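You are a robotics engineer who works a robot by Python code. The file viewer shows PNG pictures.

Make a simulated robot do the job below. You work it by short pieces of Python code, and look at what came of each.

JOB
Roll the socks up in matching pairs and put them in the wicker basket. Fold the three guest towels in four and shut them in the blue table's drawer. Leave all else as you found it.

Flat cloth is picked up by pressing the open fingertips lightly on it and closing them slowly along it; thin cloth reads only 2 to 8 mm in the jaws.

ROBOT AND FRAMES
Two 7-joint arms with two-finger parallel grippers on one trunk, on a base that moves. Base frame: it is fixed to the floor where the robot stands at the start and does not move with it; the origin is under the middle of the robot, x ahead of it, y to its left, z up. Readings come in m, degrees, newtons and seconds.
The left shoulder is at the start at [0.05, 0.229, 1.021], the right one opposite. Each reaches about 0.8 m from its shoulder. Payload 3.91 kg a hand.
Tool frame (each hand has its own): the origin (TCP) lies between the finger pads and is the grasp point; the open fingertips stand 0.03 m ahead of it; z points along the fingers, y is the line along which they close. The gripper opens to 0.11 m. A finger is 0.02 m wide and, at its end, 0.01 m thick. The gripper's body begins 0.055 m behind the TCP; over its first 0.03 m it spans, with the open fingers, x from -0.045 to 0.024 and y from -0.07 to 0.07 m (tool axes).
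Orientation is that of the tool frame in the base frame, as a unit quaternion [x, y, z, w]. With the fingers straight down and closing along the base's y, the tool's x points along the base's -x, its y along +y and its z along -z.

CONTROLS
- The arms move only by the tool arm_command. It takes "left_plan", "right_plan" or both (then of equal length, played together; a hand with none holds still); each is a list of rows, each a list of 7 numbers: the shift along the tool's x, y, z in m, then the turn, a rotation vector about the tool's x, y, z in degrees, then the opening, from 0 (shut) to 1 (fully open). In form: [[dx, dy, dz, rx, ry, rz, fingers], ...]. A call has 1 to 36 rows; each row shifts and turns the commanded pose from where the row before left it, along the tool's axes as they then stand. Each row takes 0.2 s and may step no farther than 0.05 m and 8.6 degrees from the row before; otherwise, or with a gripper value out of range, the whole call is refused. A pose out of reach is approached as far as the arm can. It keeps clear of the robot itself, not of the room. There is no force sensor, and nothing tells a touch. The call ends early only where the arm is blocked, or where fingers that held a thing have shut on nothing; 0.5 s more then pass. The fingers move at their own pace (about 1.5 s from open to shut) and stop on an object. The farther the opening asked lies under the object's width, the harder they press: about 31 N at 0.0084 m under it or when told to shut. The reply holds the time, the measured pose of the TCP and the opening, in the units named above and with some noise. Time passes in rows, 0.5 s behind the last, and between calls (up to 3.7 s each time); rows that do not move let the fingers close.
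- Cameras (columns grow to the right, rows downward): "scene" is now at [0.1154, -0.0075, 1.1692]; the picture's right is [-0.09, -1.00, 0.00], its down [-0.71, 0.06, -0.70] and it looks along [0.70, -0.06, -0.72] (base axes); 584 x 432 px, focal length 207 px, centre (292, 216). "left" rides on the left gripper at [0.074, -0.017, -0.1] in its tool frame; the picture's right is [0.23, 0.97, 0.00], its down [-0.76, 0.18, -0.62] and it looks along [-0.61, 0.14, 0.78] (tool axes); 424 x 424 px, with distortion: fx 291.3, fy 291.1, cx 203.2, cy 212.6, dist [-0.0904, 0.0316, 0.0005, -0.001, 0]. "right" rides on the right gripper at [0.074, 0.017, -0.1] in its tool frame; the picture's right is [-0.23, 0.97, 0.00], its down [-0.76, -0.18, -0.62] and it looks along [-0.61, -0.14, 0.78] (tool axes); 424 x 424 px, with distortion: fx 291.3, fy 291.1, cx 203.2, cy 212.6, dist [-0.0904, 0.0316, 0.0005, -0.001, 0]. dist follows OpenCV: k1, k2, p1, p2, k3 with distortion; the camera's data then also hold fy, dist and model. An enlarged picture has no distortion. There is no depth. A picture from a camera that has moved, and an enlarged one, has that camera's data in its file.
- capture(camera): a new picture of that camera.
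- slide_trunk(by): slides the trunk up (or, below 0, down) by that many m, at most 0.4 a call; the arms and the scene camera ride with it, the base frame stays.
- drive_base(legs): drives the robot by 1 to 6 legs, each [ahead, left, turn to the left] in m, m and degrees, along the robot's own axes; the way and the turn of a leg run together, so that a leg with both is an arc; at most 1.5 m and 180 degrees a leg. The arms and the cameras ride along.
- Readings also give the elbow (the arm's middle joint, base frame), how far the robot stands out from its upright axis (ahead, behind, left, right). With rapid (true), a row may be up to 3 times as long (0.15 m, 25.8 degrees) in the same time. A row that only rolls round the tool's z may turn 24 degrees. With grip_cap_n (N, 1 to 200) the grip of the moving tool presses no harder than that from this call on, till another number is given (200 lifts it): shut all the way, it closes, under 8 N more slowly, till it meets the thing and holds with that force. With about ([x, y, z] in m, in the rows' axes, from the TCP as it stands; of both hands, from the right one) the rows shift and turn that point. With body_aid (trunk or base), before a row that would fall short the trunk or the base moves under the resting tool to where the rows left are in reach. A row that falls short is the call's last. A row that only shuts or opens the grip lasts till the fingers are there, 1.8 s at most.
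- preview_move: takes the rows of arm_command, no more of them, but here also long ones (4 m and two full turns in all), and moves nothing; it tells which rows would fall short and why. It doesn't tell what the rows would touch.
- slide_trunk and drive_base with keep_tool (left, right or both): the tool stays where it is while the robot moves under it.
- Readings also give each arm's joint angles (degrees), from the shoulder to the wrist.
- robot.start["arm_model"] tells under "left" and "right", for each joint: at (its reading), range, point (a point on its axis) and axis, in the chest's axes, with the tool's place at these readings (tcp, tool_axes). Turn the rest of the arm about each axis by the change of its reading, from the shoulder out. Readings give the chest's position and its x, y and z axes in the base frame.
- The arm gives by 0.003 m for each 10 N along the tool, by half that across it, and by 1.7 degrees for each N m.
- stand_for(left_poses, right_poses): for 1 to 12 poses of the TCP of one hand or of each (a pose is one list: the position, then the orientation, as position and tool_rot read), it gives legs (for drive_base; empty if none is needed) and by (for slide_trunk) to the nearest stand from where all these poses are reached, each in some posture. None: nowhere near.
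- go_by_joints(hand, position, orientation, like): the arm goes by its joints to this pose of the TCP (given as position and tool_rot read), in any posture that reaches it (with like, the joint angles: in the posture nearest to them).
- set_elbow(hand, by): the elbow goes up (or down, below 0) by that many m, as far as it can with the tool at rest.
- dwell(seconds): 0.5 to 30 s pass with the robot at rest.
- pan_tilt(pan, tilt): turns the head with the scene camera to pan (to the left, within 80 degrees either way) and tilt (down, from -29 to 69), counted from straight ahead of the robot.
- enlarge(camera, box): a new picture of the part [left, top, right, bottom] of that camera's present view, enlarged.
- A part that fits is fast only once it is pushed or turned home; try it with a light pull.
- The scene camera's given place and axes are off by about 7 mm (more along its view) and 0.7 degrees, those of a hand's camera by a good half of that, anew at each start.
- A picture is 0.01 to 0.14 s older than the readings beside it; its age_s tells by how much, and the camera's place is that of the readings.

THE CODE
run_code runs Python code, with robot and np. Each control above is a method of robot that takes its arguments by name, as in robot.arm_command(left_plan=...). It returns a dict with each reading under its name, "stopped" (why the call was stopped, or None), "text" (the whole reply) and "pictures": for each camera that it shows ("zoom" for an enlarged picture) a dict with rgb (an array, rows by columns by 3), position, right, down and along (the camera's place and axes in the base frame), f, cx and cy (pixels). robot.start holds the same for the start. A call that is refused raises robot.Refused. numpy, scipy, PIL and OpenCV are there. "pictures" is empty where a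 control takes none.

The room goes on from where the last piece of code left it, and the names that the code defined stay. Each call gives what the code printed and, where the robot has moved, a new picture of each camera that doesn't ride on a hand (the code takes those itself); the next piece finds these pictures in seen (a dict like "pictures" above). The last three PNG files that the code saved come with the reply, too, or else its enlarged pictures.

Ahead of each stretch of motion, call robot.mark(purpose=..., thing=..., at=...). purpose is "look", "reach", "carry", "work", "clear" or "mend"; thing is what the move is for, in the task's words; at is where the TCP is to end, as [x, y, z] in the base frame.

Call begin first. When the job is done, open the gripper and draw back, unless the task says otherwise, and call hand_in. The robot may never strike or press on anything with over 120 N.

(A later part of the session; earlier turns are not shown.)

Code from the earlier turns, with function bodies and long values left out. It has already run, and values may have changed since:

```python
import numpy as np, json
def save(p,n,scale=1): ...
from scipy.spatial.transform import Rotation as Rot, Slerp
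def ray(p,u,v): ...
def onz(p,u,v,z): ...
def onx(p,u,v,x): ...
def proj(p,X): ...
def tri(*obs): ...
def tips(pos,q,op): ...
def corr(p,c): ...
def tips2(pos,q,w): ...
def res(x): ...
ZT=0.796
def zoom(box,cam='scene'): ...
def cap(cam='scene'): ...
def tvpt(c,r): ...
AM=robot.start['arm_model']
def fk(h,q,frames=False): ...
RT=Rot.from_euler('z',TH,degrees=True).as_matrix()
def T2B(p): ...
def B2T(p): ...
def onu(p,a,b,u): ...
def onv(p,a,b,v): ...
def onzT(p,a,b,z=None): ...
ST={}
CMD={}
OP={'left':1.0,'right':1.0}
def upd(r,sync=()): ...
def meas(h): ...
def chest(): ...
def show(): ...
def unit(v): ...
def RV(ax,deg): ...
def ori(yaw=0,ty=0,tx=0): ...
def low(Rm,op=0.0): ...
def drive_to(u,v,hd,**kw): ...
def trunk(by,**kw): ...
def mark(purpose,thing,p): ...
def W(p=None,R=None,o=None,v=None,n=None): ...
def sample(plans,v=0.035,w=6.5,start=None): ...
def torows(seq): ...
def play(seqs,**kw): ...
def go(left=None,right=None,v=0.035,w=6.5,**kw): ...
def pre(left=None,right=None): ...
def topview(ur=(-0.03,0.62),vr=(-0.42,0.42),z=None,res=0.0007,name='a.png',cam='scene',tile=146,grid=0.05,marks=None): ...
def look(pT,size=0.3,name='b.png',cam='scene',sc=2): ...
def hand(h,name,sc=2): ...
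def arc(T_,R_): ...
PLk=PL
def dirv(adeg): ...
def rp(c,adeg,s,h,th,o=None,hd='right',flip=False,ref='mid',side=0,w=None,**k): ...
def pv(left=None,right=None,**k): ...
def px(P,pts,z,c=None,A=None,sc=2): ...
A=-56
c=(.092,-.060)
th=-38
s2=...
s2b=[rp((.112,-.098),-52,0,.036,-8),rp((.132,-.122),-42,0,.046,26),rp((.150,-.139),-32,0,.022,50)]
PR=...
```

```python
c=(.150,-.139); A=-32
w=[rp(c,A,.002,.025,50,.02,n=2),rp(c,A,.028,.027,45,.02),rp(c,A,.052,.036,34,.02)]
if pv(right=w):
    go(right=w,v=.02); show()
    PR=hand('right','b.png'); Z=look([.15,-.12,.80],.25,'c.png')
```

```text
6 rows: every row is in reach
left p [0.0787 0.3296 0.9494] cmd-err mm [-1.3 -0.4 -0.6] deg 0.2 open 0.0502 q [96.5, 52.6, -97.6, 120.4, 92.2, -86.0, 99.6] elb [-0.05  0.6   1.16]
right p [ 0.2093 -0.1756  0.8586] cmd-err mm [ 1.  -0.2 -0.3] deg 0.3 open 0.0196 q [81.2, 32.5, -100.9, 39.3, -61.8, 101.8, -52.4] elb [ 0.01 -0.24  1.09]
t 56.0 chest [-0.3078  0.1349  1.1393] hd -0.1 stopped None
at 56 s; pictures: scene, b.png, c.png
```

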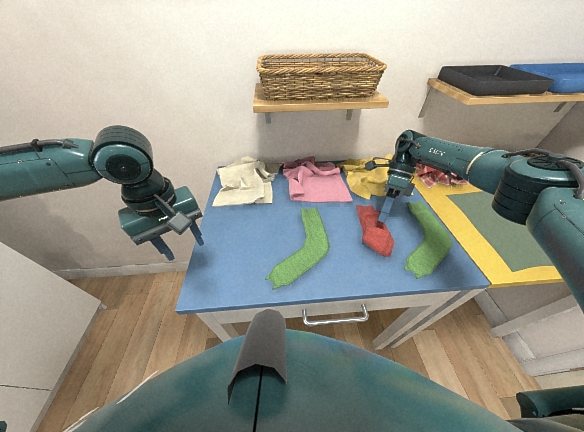

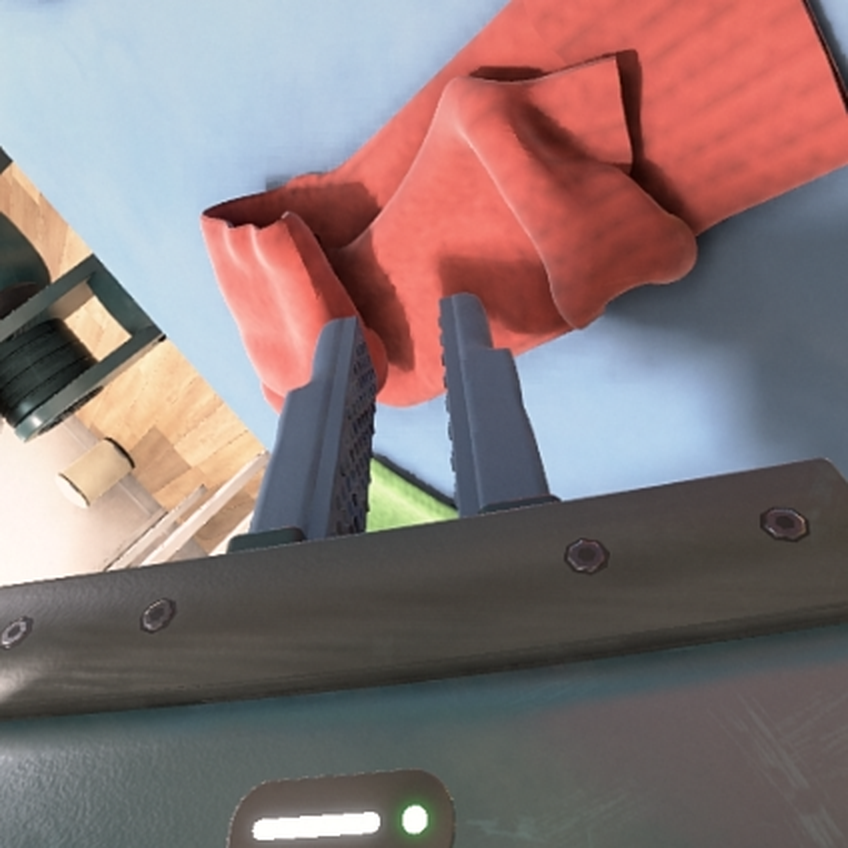

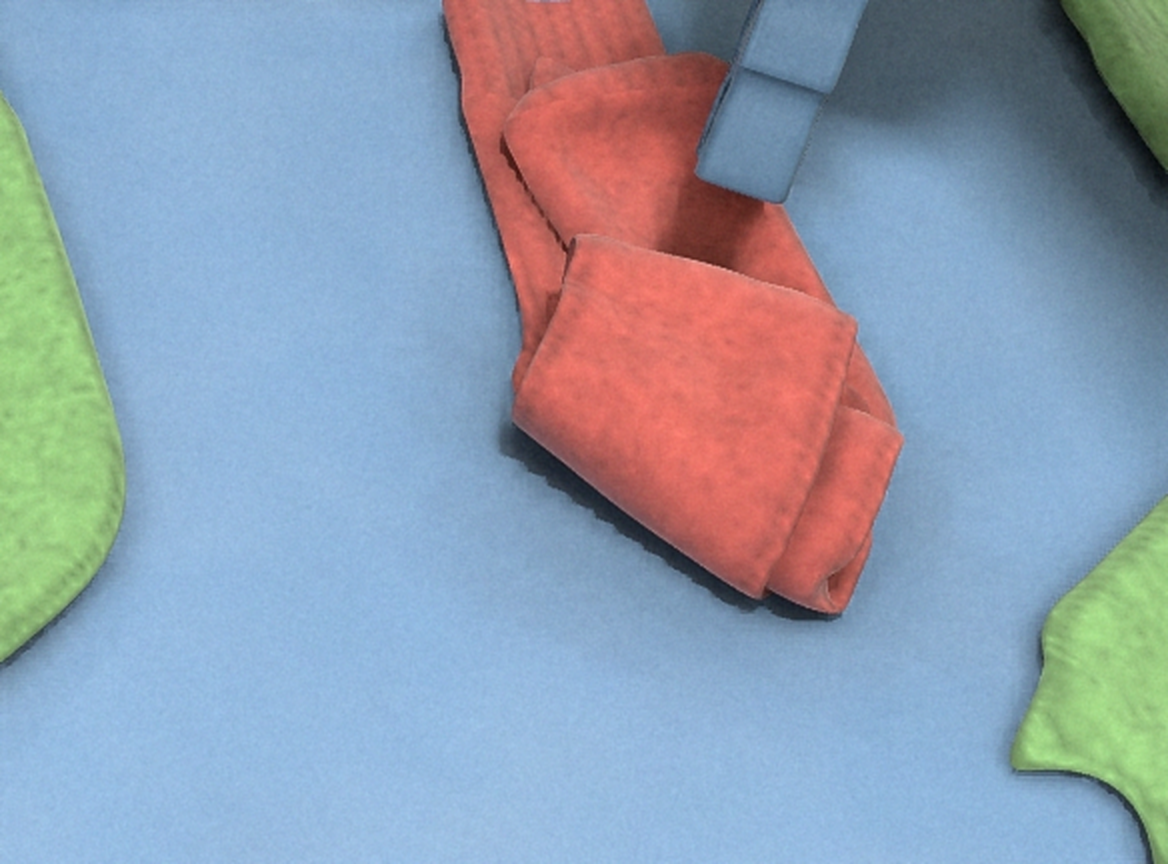

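```python
px(Z,[(515,410),(765,595),(840,610),(575,238),(855,320),(903,438)],ZT+.02)
px(Z,[(445,5),(660,50)],ZT+.005)
def handcam(h,p,Rm):
    P0=cap(h); p0,R0_=meas(h); q=dict(P0); M=RT@Rm@R0_.T@RT.T
    q['position']=T2B(p)+M@(P0['position']-T2B(p0))
    for k in('right','down','along'): q[k]=M@P0[k]
    return q
Pk=handcam('right',np.array([0.0842,-0.0463,0.8849]),rp((0,0),-60,0,0,-25)['R'])
ch=np.array([-0.308,0.135,0])
for z in(.3,.4,.5,.55,.6,.65):
    print(z,'L',[np.round(onzT(PLk,a/2,b/2,z)-ch,3)[:2] for a,b in[(657,55),(705,120)]],'R',[np.round(onzT(Pk,a/2,b/2,z)-ch,3)[:2] for a,b in[(95,508),(158,505),(65,570)]])
zz=zoom([0,100,150,250],'right'); save(zz,'a.png',2)
```

```text
(515, 410) [ 0.145 -0.097  0.816] 
(765, 595) [ 0.091 -0.136  0.816] 
(840, 610) [ 0.086 -0.151  0.816] 
(575, 238) [ 0.196 -0.129  0.816] 
(855, 320) [ 0.165 -0.187  0.816] 
(903, 438) [ 0.13  -0.184  0.816] 
(445, 5) [ 0.296 -0.129  0.801] 
(660, 50) [ 0.273 -0.183  0.801] 
0.3 L [array([0.179, 0.139]), array([0.173, 0.235])] R [array([-0.063, -0.121]), array([-0.062, -0.199]), array([-0.165, -0.084])]
0.4 L [array([0.198, 0.108]), array([0.193, 0.191])] R [array([ 0.011, -0.121]), array([ 0.012, -0.187]), array([-0.076, -0.089])]
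0.5 L [array([0.218, 0.077]), array([0.214, 0.146])] R [array([ 0.085, -0.121]), array([ 0.086, -0.176]), array([ 0.013, -0.094])]
0.55 L [array([0.228, 0.061]), array([0.224, 0.124])] R [array([ 0.122, -0.12 ]), array([ 0.123, -0.17 ]), array([ 0.058, -0.097])]
0.6 L [array([0.238, 0.045]), array([0.235, 0.102])] R [array([ 0.159, -0.12 ]), array([ 0.16 , -0.164]), array([ 0.102, -0.099])]
0.65 L [array([0.248, 0.03 ]), array([0.245, 0.08 ])] R [array([ 0.196, -0.12 ]), array([ 0.197, -0.158]), array([ 0.147, -0.102])]
at 56 s; pictures: a.png
```

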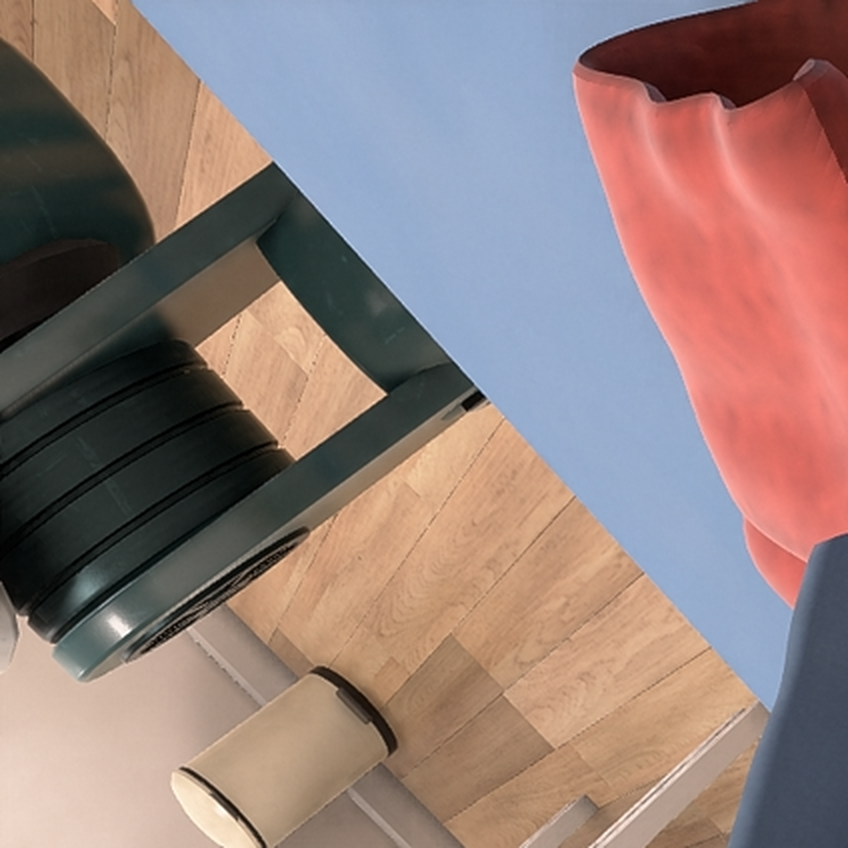

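```python
def _ax(a,t):
    K=np.array([[0,-a[2],a[1]],[a[2],0,-a[0]],[-a[1],a[0],0]]); return np.eye(3)+np.sin(t)*K+(1-np.cos(t))*K@K
KIN={}
for h in('left','right'):
    P,Q,pts,axs=fk(h,[0]*7,True); KIN[h]=(P,Q,pts,axs/np.linalg.norm(axs,axis=1)[:,None],np.array(AM[h]['range']))
def fk2(h,q):
    P,Q,pts,axs,rg=KIN[h]; Rm=np.eye(3); t=np.zeros(3); pp=[];aa=[]
    for i in range(7):
        pp.append(Rm@pts[i]+t); aa.append(Rm@axs[i]); Ri=_ax(axs[i],np.radians(q[i])); t=t+Rm@(pts[i]-Ri@pts[i]); Rm=Rm@Ri
    return Rm@P+t,Rm@Q,np.array(pp),np.array(aa)
def ik(h,p,Rm,q0,stand,it=60):
    A_=RV([0,0,1],stand[3] if len(stand)>3 else 0); p=A_.T@(np.array(p)-np.array(stand[:3])); Rm=A_.T@Rm
    rg=KIN[h][4]; q=np.array(q0,float)
    for k in range(it):
        P,Q,pp,aa=fk2(h,q); e=np.r_[p-P,.2*Rot.from_matrix(Rm@Q.T).as_rotvec()]
        J=np.r_[np.cross(aa,P-pp).T,.2*aa.T]; Ji=J.T@np.linalg.inv(J@J.T+1e-4*np.eye(6))
        g=np.maximum(0,rg[:,0]+25-q)-np.maximum(0,q-rg[:,1]+25); g[3]=0
        dq=np.degrees(Ji@e)+((np.eye(7)-Ji@J)@g*.3 if k<it-12 else 0)
        q=np.clip(q+dq*min(1,15/(np.abs(dq).max()+1e-9)),rg[:,0],rg[:,1])
    P,Q,pp,aa=fk2(h,q); return q,np.linalg.norm(p-P),np.degrees(Rot.from_matrix(Rm@Q.T).magnitude()),A_@pp[3]+np.array(stand[:3])
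def chk(h,wps,stand,q0=None,v=True):
    q=np.array(ST[h+'_joint angles'] if q0 is None else q0); p,Rm=CMD[h]; worst=99
    for w in wps:
        p=p if w['p'] is None else w['p']; Rm=Rm if w['R'] is None else w['R']
        q,e,a,el=ik(h,p,Rm,q,stand); rg=KIN[h][4]; m=np.minimum(q-rg[:,0],rg[:,1]-q)
        worst=min(worst,m.min() if e<.002 and a<1 else -1)
        if v: print(np.round(p,3),np.round(q),'err %.3f %.1f'%(e,a),'margin %.0f j%d'%(m.min(),m.argmin()+1),'elb',np.round(el,2))
    return worst
test=[rp((.118,-.117),-28,-.008,.004,-38,.07,ref='rear'),rp((.15,-.13),-20,0,.04,0),rp((.19,-.14),-18,0,.025,50),rp((.235,-.155),-18,0,.04,35),W([.3,-.1,1.1],ori(-140,ty=20)),W([.505,-.06,1.145],ori(-180,ty=35))]
for st in[(-.215,.09,1.24),(-.215,.135,1.24),(-.24,.135,1.22)]:
    print(st); chk('right',test,st)
```

```text
(-0.215, 0.09, 1.24)
[ 0.119 -0.118  0.847] [  74.   36. -132.  126. -162.   90.   53.] err 0.000 0.0 margin 2 j5 elb [ 0.08 -0.31  1.16]
[ 0.15  -0.13   0.868] [  86.   50. -122.  114. -109.   60.    1.] err 0.000 0.0 margin 25 j3 elb [ 0.05 -0.36  1.21]
[ 0.212 -0.147  0.842] [  73.   22. -123.   40.  -43.   96.  -64.] err 0.000 0.0 margin 19 j6 elb [ 0.11 -0.24  1.14]
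[ 0.251 -0.16   0.863] [  80.   27. -122.   51.  -51.   85.  -58.] err 0.000 0.0 margin 25 j3 elb [ 0.11 -0.27  1.18]
[ 0.3 -0.1  1.1] [ 119.   45. -122.  102.  -75.   57.   10.] err 0.000 0.0 margin 25 j3 elb [ 0.04 -0.35  1.34]
[ 0.505 -0.06   1.145] [ 109.   13. -122.   50.  -79.   53.   38.] err 0.000 0.0 margin 25 j3 elb [ 0.13 -0.19  1.33]
(-0.215, 0.135, 1.24)
[ 0.119 -0.118  0.847] [  77.   44. -137.  128. -164.   84.   51.] err 0.008 2.5 margin 0 j5 elb [ 0.06 -0.3   1.17]
[ 0.15  -0.13   0.868] [  86.   57. -122.  114. -108.   59.   -8.] err 0.000 0.0 margin 25 j3 elb [ 0.01 -0.35  1.22]
[ 0.212 -0.147  0.842] [  72.   25. -124.   36.  -44.   99.  -69.] err 0.000 0.0 margin 16 j6 elb [ 0.11 -0.21  1.14]
[ 0.251 -0.16   0.863] [  79.   30. -122.   48.  -52.   87.  -64.] err 0.000 0.0 margin 25 j3 elb [ 0.1  -0.24  1.18]
[ 0.3 -0.1  1.1] [ 119.   52. -122.  101.  -75.   59.    3.] err 0.000 0.0 margin 25 j3 elb [ 0.02 -0.33  1.33]
[ 0.505 -0.06   1.145] [ 109.   19. -122.   52.  -79.   52.   34.] err 0.000 0.0 margin 25 j3 elb [ 0.12 -0.18  1.33]
(-0.24, 0.135, 1.22)
[ 0.119 -0.118  0.847] [  76.   49. -128.  128. -164.   84.   42.] err 0.000 0.0 margin 0 j5 elb [ 0.02 -0.32  1.16]
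[ 0.15  -0.13   0.868] [  90.   56. -122.  111. -103.   60.  -11.] err 0.000 0.0 margin 25 j3 elb [-0.   -0.34  1.21]
[ 0.212 -0.147  0.842] [  71.   19. -124.   23.  -43.  106.  -73.] err 0.000 0.0 margin 9 j6 elb [ 0.09 -0.18  1.11]
[ 0.251 -0.16   0.863] [  80.   26. -123.   38.  -50.   93.  -67.] err 0.000 0.0 margin 22 j6 elb [ 0.09 -0.21  1.16]
[ 0.3 -0.1  1.1] [ 120.   48. -122.   94.  -70.   61.   -2.] err 0.000 0.0 margin 25 j3 elb [ 0.01 -0.31  1.32]
[ 0.505 -0.06   1.145] [ 107.   12. -121.   36.  -71.   55.   23.] err 0.000 0.0 margin 26 j3 elb [ 0.11 -0.14  1.3 ]
at 56 s; pictures: none, as the robot has not moved
```

```python
test=[rp((.117,-.121),-38,-.008,.004,-35,.075,ref='rear'),rp((.117,-.121),-38,.036,.004,-35,.012,ref='rear'),rp((.16,-.145),-28,0,.04,0),rp((.19,-.152),-20,0,.027,50),rp((.24,-.17),-20,0,.04,35),
 rp((.165,-.145),-20,-.008,.004,-35,.075,ref='rear'),rp((.25,-.16),-15,0,.03,45),rp((.29,-.17),-15,0,.04,30)]
for st in[(-.25,.135,1.14),(-.25,.135,1.2),(-.23,.135,1.2),(-.23,.17,1.2)]:
    print(st); chk('right',test,st)
```

```text
(-0.25, 0.135, 1.14)
[ 0.121 -0.124  0.848] [  90.   52. -123.  134. -143.   89.   41.] err 0.000 0.0 margin 10 j4 elb [ 0.   -0.33  1.13]
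[ 0.136 -0.136  0.83 ] [  88.   53. -123.  130. -145.   85.   39.] err 0.000 0.0 margin 14 j4 elb [-0.   -0.33  1.12]
[ 0.16  -0.145  0.868] [  99.   60. -117.  112.  -93.   71.  -10.] err 0.000 0.0 margin 30 j3 elb [-0.03 -0.35  1.16]
[ 0.212 -0.16   0.844] [  84.   28. -126.   40.  -41.  108.  -65.] err 0.000 0.0 margin 7 j6 elb [ 0.08 -0.22  1.1 ]
[ 0.256 -0.176  0.863] [  89.   29. -124.   42.  -48.   99.  -65.] err 0.000 0.0 margin 16 j6 elb [ 0.08 -0.23  1.13]
[ 0.17  -0.147  0.848] [  92.   62. -123.  129. -147.   71.   15.] err 0.000 0.0 margin 15 j4 elb [-0.04 -0.36  1.13]
[ 0.27  -0.165  0.849] [  80.   17. -120.   17.  -50.  112.  -77.] err 0.011 3.8 margin 3 j6 elb [ 0.1  -0.17  1.08]
[ 0.304 -0.174  0.864] [  82.   14. -123.   10.  -52.  106.  -80.] err 0.003 0.5 margin 8 j4 elb [ 0.1  -0.15  1.09]
(-0.25, 0.135, 1.2)
[ 0.121 -0.124  0.848] [  81.   49. -125.  127. -151.   85.   45.] err 0.000 0.0 margin 13 j5 elb [ 0.01 -0.32  1.15]
[ 0.136 -0.136  0.83 ] [  79.   49. -125.  122. -152.   81.   43.] err 0.000 0.0 margin 12 j5 elb [ 0.01 -0.32  1.15]
[ 0.16  -0.145  0.868] [  94.   57. -122.  108.  -98.   62.   -9.] err 0.000 0.0 margin 25 j3 elb [-0.01 -0.34  1.2 ]
[ 0.212 -0.16   0.844] [  73.   20. -124.   21.  -42.  109.  -74.] err 0.000 0.0 margin 6 j6 elb [ 0.08 -0.18  1.1 ]
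[ 0.256 -0.176  0.863] [  80.   24. -123.   30.  -48.   97.  -70.] err 0.000 0.0 margin 18 j6 elb [ 0.08 -0.21  1.14]
[ 0.17  -0.147  0.848] [  82.   58. -123.  122. -156.   67.   21.] err 0.000 0.0 margin 8 j5 elb [-0.02 -0.35  1.16]
[ 0.27  -0.165  0.849] [  74.   17. -115.   17.  -54.  108.  -77.] err 0.031 3.2 margin 7 j6 elb [ 0.09 -0.17  1.11]
[ 0.304 -0.174  0.864] [  78.   17. -119.   17.  -55.   98.  -78.] err 0.016 1.7 margin 15 j4 elb [ 0.09 -0.17  1.13]
(-0.23, 0.135, 1.2)
[ 0.121 -0.124  0.848] [  79.   50. -126.  130. -153.   88.   47.] err 0.000 0.0 margin 11 j5 elb [ 0.03 -0.32  1.15]
[ 0.136 -0.136  0.83 ] [  78.   50. -126.  125. -154.   83.   45.] err 0.000 0.0 margin 10 j5 elb [ 0.02 -0.32  1.14]
[ 0.16  -0.145  0.868] [  93.   59. -122.  113. -100.   63.   -7.] err 0.000 0.0 margin 25 j3 elb [-0.01 -0.35  1.2 ]
[ 0.212 -0.16   0.844] [  77.   27. -125.   39.  -43.  102.  -67.] err 0.000 0.0 margin 13 j6 elb [ 0.09 -0.22  1.13]
[ 0.256 -0.176  0.863] [  83.   31. -123.   44.  -50.   93.  -65.] err 0.000 0.0 margin 22 j6 elb [ 0.09 -0.24  1.16]
[ 0.17  -0.147  0.848] [  80.   60. -123.  125. -159.   69.   22.] err 0.000 0.0 margin 5 j5 elb [-0.01 -0.35  1.16]
[ 0.27  -0.165  0.849] [  75.   18. -121.   21.  -49.  106.  -77.] err 0.014 2.3 margin 9 j6 elb [ 0.11 -0.18  1.11]
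[ 0.304 -0.174  0.864] [  77.   16. -123.   15.  -51.   99.  -79.] err 0.000 0.0 margin 13 j4 elb [ 0.11 -0.16  1.12]
(-0.23, 0.17, 1.2)
[ 0.121 -0.124  0.848] [  79.   58. -125.  131. -157.   83.   41.] err 0.000 0.0 margin 7 j5 elb [-0.01 -0.31  1.15]
[ 0.136 -0.136  0.83 ] [  77.   58. -125.  126. -158.   79.   40.] err 0.000 0.0 margin 6 j5 elb [-0.01 -0.31  1.15]
[ 0.16  -0.145  0.868] [  94.   64. -122.  111. -100.   63.  -13.] err 0.000 0.0 margin 25 j3 elb [-0.03 -0.33  1.2 ]
[ 0.212 -0.16   0.844] [  75.   28. -125.   32.  -44.  105.  -73.] err 0.000 0.0 margin 10 j6 elb [ 0.09 -0.19  1.12]
[ 0.256 -0.176  0.863] [  82.   32. -123.   39.  -51.   95.  -70.] err 0.000 0.0 margin 20 j6 elb [ 0.09 -0.21  1.15]
[ 0.17  -0.147  0.848] [  80.   67. -122.  124. -160.   64.   17.] err 0.000 0.0 margin 4 j5 elb [-0.05 -0.34  1.16]
[ 0.27  -0.165  0.849] [  75.   21. -120.   20.  -52.  107.  -80.] err 0.020 2.8 margin 8 j6 elb [ 0.1  -0.16  1.11]
[ 0.304 -0.174  0.864] [  77.   19. -122.   13.  -53.   99.  -83.] err 0.005 0.6 margin 11 j4 elb [ 0.11 -0.14  1.12]
at 56 s; pictures: none, as the robot has not moved
```

```python
c=(.117,-.121); A=-38
hv=rp(c,A,-.02,.05,-32,.072,ref='rear'); hv['p']=hv['p']+[-.075,0,0]
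mark('reach','red socks',hv['p']+[.075,0,0])
go(right=[rp((.185,-.16),-33,0,.08,15,.04),hv])
drive_to(-.233,.135,0); show()
PR=hand('right','b.png'); Z=look([.15,-.12,.80],.25,'c.png')
```

```text
left p [0.1515 0.3292 0.9492] cmd-err mm [0. 0. 0.] deg 0.0 open 0.0502 q [96.2, 52.6, -97.8, 120.4, 91.8, -85.7, 99.6] elb [0.02 0.6  1.16]
right p [ 0.1116 -0.1183  0.8926] cmd-err mm [0. 0. 0.] deg 0.0 open 0.0726 q [93.9, 56.1, -117.6, 141.9, -133.8, 93.0, 38.9] elb [ 0.   -0.34  1.14]
t 60.0 chest [-0.2349  0.1349  1.142 ] hd -0.1 stopped None
at 60 s; pictures: scene, b.png, c.png
```

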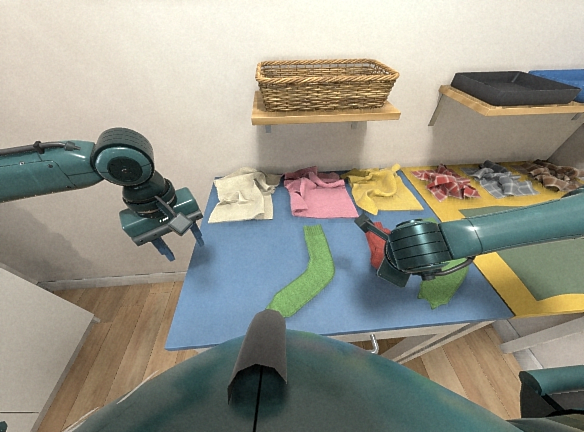

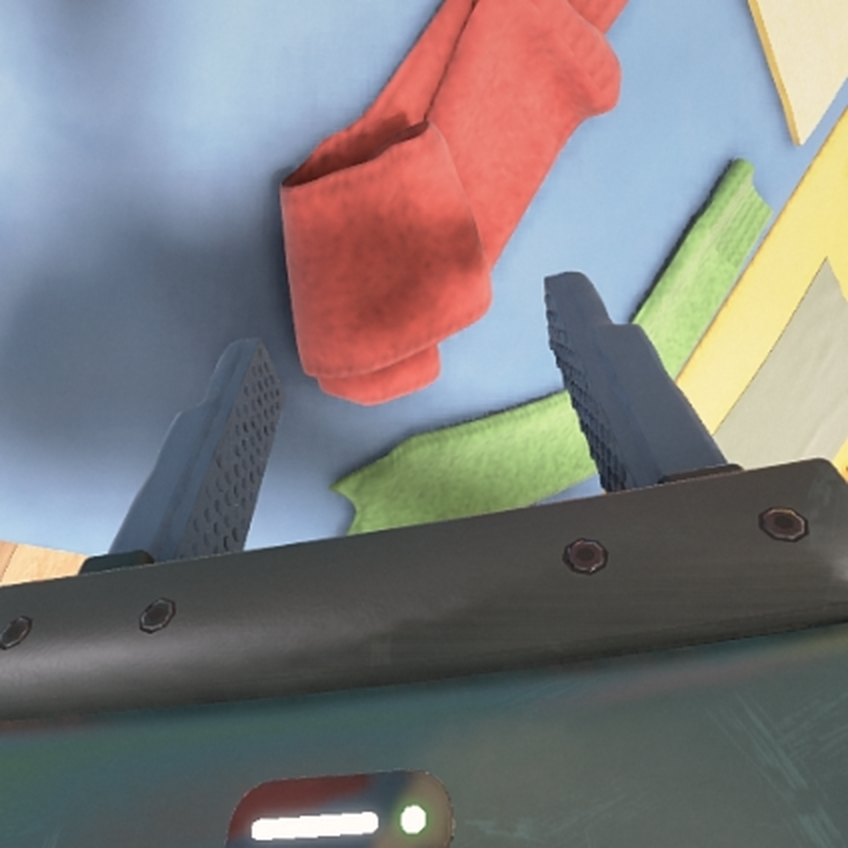

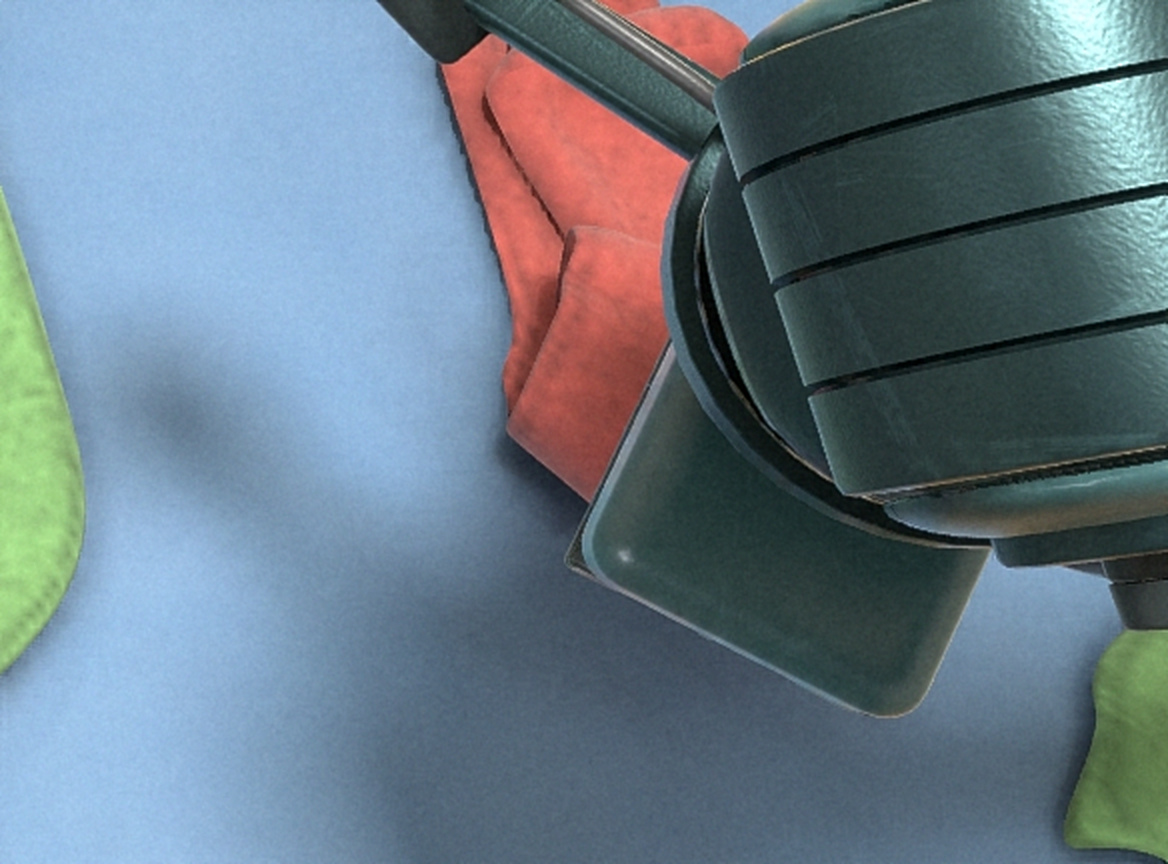

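```python
px(PR,[(283,185),(305,372),(365,403),(428,122),(490,300)],ZT+.02,c,A)
th=-35
s3=[rp(c,A,-.012,.004,th,.075,ref='rear',side=-.003,v=.015),rp(c,A,.04,.004,th,.014,ref='rear',side=-.003,n=6),W(o=0,n=2)]
s3b=[rp((.158,-.149),-32,0,.034,-8),rp((.177,-.153),-22,0,.048,26),rp((.195,-.154),-14,0,.028,50)]
if pv(right=s3+s3b+[rp((.195,-.154),-14,.028,.03,45),rp((.195,-.154),-14,.055,.04,34)]):
    mark('work','red socks',s3b[-1]['p'])
    go(right=s3); print(ST['right_opening']); PR=hand('right','a.png')
    if ST['right_opening']>.006:
        go(right=s3b,v=.025); show()
        PR=hand('right','b.png'); Z=look([.19,-.14,.80],.25,'c.png')
```

```text
(283, 185) [ 0.143 -0.098  0.816] s 0.006 side 0.034
(305, 372) [ 0.096 -0.135  0.816] s -0.008 side -0.024
(365, 403) [ 0.094 -0.164  0.816] s 0.009 side -0.048
(428, 122) [ 0.185 -0.128  0.816] s 0.058 side 0.036
(490, 300) [ 0.152 -0.191  0.816] s 0.071 side -0.033
30 rows: every row is in reach
0.009
left p [0.1517 0.3293 0.9494] cmd-err mm [0.2 0.1 0.2] deg 0.1 open 0.0502 q [96.1, 52.6, -97.8, 120.4, 91.7, -85.6, 99.7] elb [0.02 0.6  1.16]
right p [ 0.2175 -0.1598  0.8456] cmd-err mm [ 0.2 -0.3  0.3] deg 0.4 open 0.0084 q [79.9, 30.6, -111.1, 44.3, -55.1, 111.0, -64.1] elb [ 0.09 -0.24  1.09]
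t 68.2 chest [-0.2346  0.1348  1.143 ] hd -0.1 stopped None
at 68 s; pictures: scene, a.png, b.png, c.png
```

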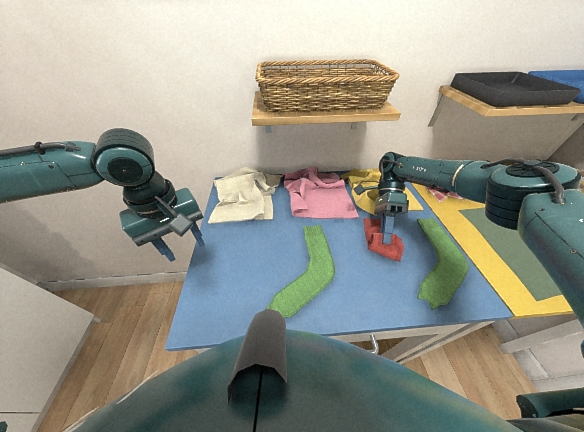

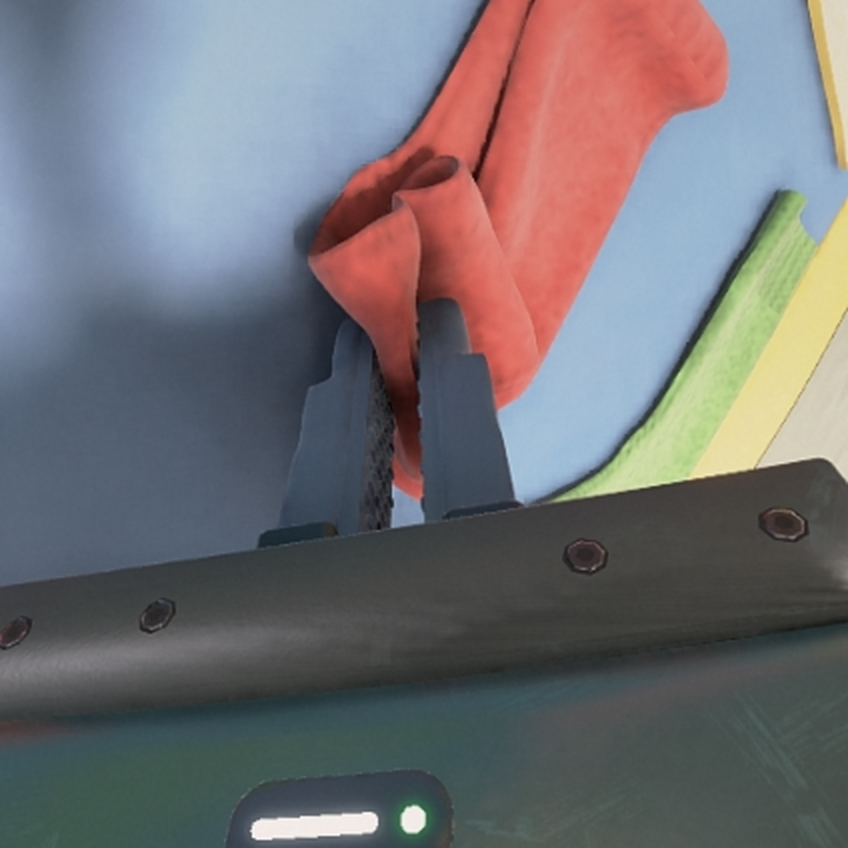

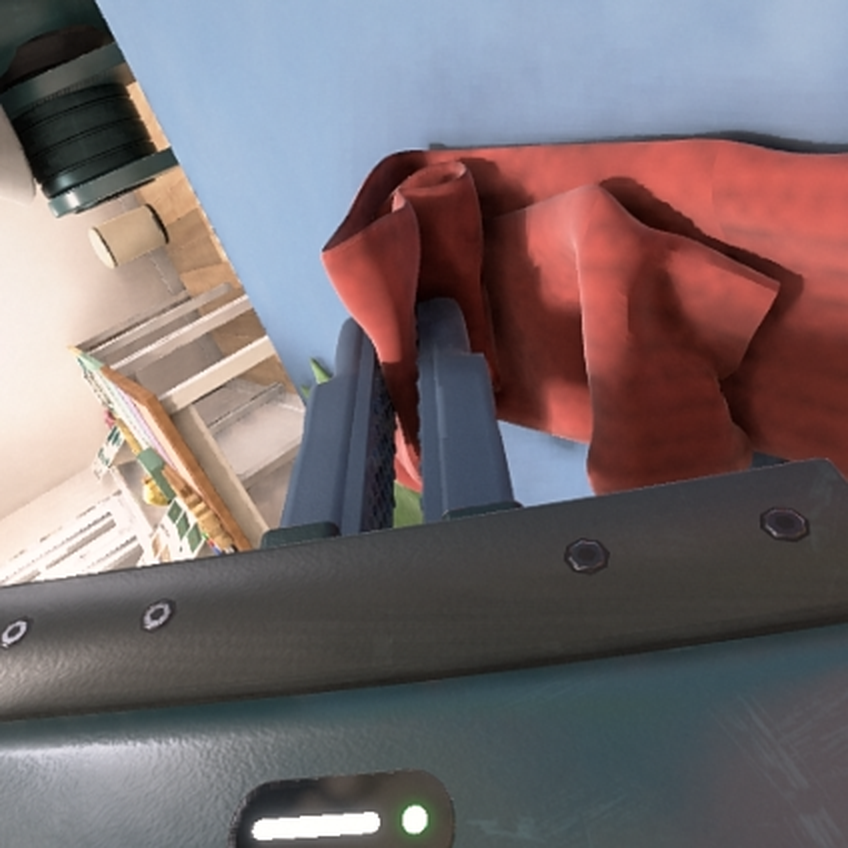

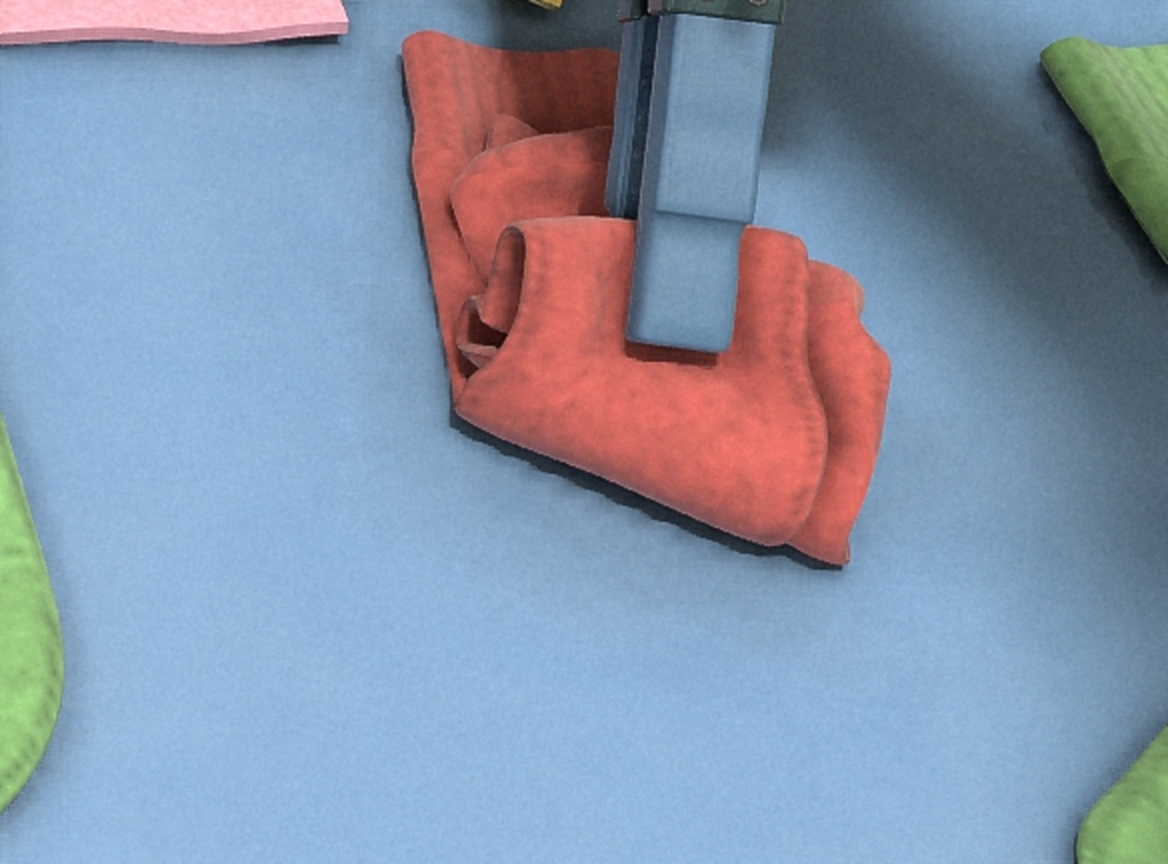

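```python
c=(.21,-.146); A=-14
w=[rp(c,A,0,.028,50,v=.012),rp(c,A,.002,.031,50,.024,n=2),rp(c,A,.03,.034,44,.024),rp(c,A,.056,.044,33,.024)]
if pv(right=w):
    go(right=w,v=.02); show()
    PR=hand('right','b.png'); Z=look([.21,-.14,.80],.25,'c.png')
```

```text
7 rows: every row is in reach
left p [0.1516 0.3293 0.9494] cmd-err mm [0.1 0.1 0.2] deg 0.0 open 0.0502 q [96.1, 52.6, -97.8, 120.4, 91.7, -85.6, 99.6] elb [0.02 0.6  1.16]
right p [ 0.2803 -0.163   0.8678] cmd-err mm [0.1 0.5 0.6] deg 0.3 open 0.0246 q [85.5, 28.5, -110.5, 41.4, -61.4, 102.1, -65.6] elb [ 0.09 -0.23  1.11]
t 70.7 chest [-0.2346  0.1348  1.143 ] hd -0.1 stopped None
at 71 s; pictures: scene, b.png, c.png
```

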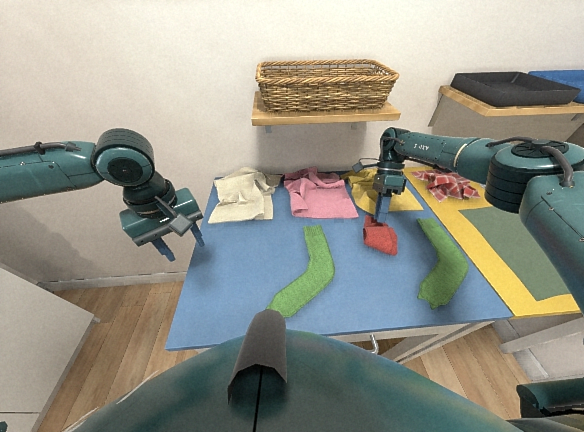

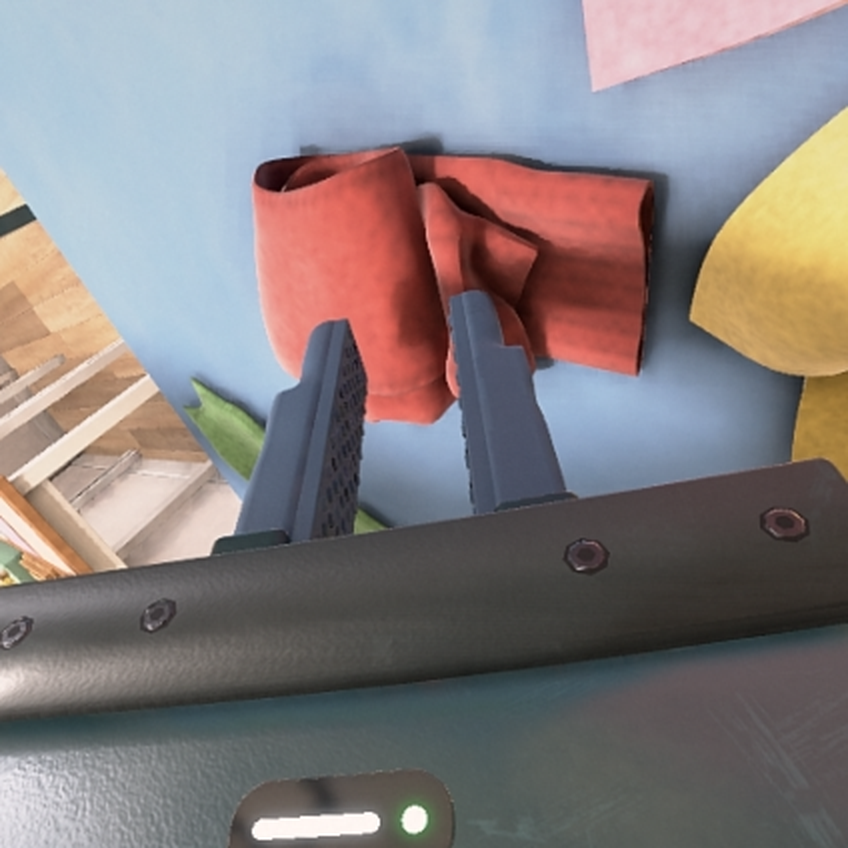

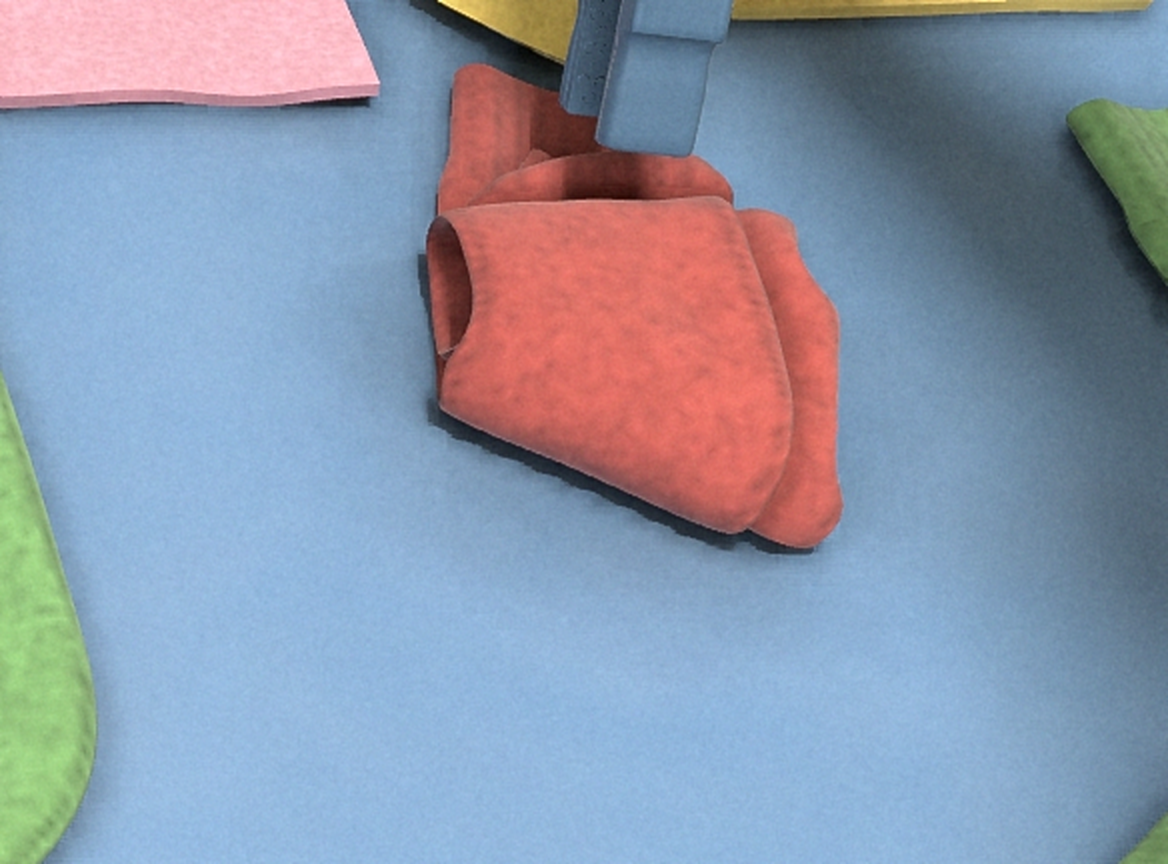

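```python
px(Z,[(442,405),(740,528),(815,545),(445,218),(725,200),(790,218)],ZT+.022)
px(Z,[(470,65)],ZT+.006)
print(B2T(tri((Z,443/2,217/2),(PR,402/2,150/2))[0]))
c=(.168,-.14); A=-20; th=-33
s4=[rp((.25,-.158),-16,0,.09,15,.045),rp(c,A,-.02,.055,-26,.07,ref='rear'),rp(c,A,-.012,.004,th,.075,ref='rear',v=.018),rp(c,A,.034,.004,th,.016,ref='rear',n=6),W(o=0,n=2)]
s4b=[rp((.165,-.142),-16,0,.028,-15),rp((.175,-.144),-12,0,.052,22),rp((.205,-.147),-10,0,.03,49)]
pv(right=s4+s4b+[rp((.205,-.147),-10,.03,.036,44),rp((.205,-.147),-10,.056,.046,33)])
```

```text
(442, 405) [ 0.207 -0.099  0.818] 
(740, 528) [ 0.169 -0.154  0.818] 
(815, 545) [ 0.163 -0.169  0.818] 
(445, 218) [ 0.262 -0.118  0.818] 
(725, 200) [ 0.262 -0.189  0.818] 
(790, 218) [ 0.255 -0.203  0.818] 
(470, 65) [ 0.328 -0.151  0.802] 
[ 0.2648 -0.1184  0.8153]
36 rows: every row is in reach
at 71 s; pictures: scene
```

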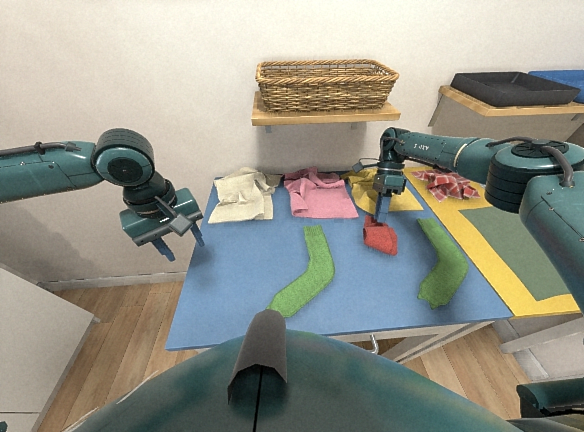

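```python
tv=topview(); print(ST['chest position'],Z['position'])
```

```text
[0.3048, 0.0325, 1.143] [0.4248 0.0367 1.2857]
at 71 s; pictures: a.png
```

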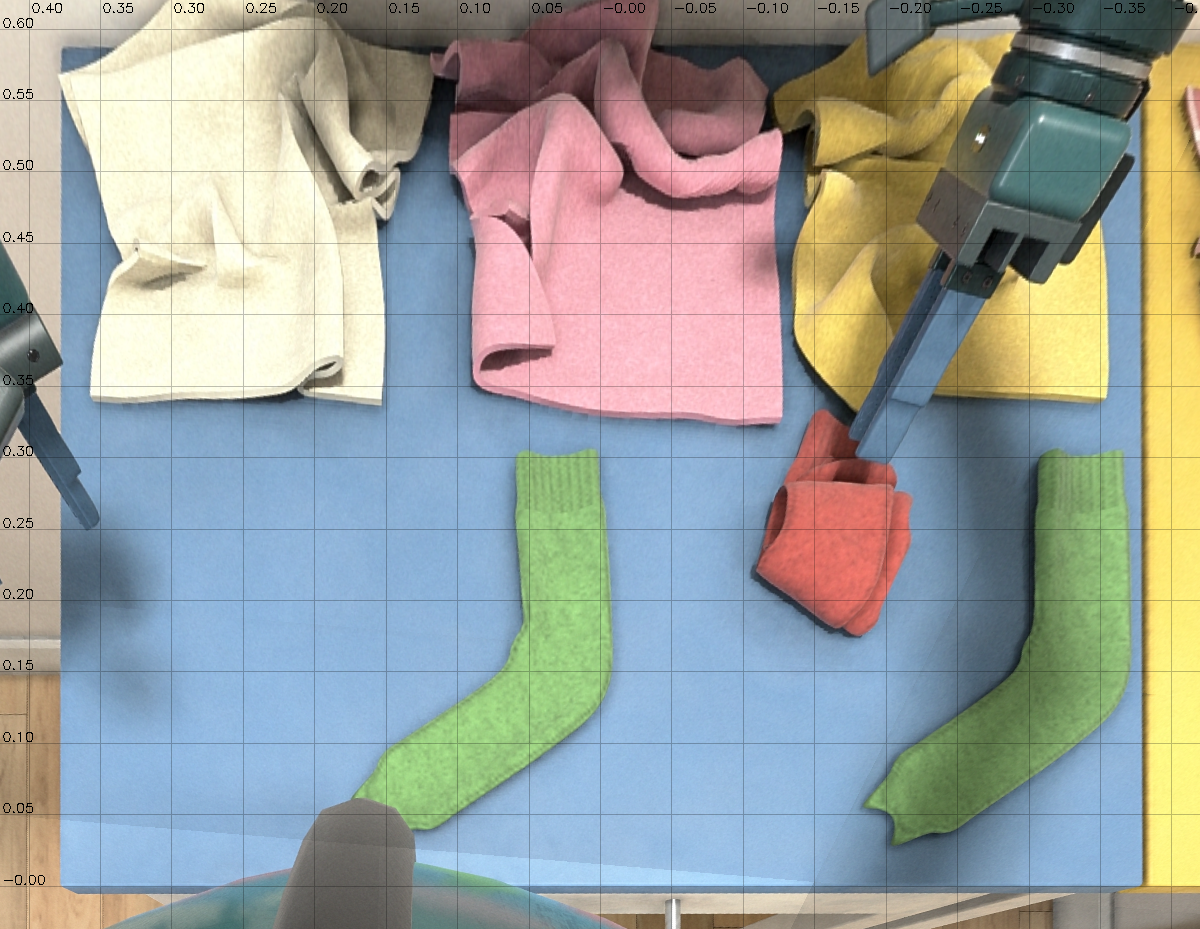

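```python
c=(.186,-.137); A=-22; th=-33
s4=[rp((.255,-.158),-16,0,.09,15,.045),rp(c,A,-.02,.06,-26,.07,ref='rear'),rp(c,A,-.012,.004,th,.075,ref='rear',v=.018),rp(c,A,.04,.004,th,.016,ref='rear',n=6),W(o=0,n=2)]
s4b=[rp((.165,-.132),-18,0,.026,-15),rp((.172,-.134),-16,0,.05,22),rp((.205,-.142),-14,0,.031,49)]
if pv(right=s4+s4b+[rp((.205,-.142),-14,.03,.038,44),rp((.205,-.142),-14,.056,.048,33)]):
    mark('work','red socks',s4b[-1]['p'])
    go(right=s4); print(ST['right_opening']); PR=hand('right','a.png')
    if ST['right_opening']>.006:
        go(right=s4b,v=.025); show()
        PR=hand('right','b.png'); Z=look([.2,-.14,.80],.25,'c.png')
```

```text
37 rows: every row is in reach
0.0134
left p [0.1516 0.3292 0.9495] cmd-err mm [ 0.1 -0.   0.3] deg 0.0 open 0.0502 q [96.4, 52.6, -97.6, 120.4, 92.1, -85.9, 99.6] elb [0.02 0.6  1.16]
right p [ 0.2266 -0.147   0.849 ] cmd-err mm [-0.4  0.5  0.3] deg 0.4 open 0.0119 q [83.0, 28.0, -117.1, 43.7, -50.3, 108.9, -64.3] elb [ 0.09 -0.22  1.1 ]
t 80.8 chest [-0.235   0.1347  1.1398] hd -0.1 stopped None
at 81 s; pictures: scene, a.png, b.png, c.png
```

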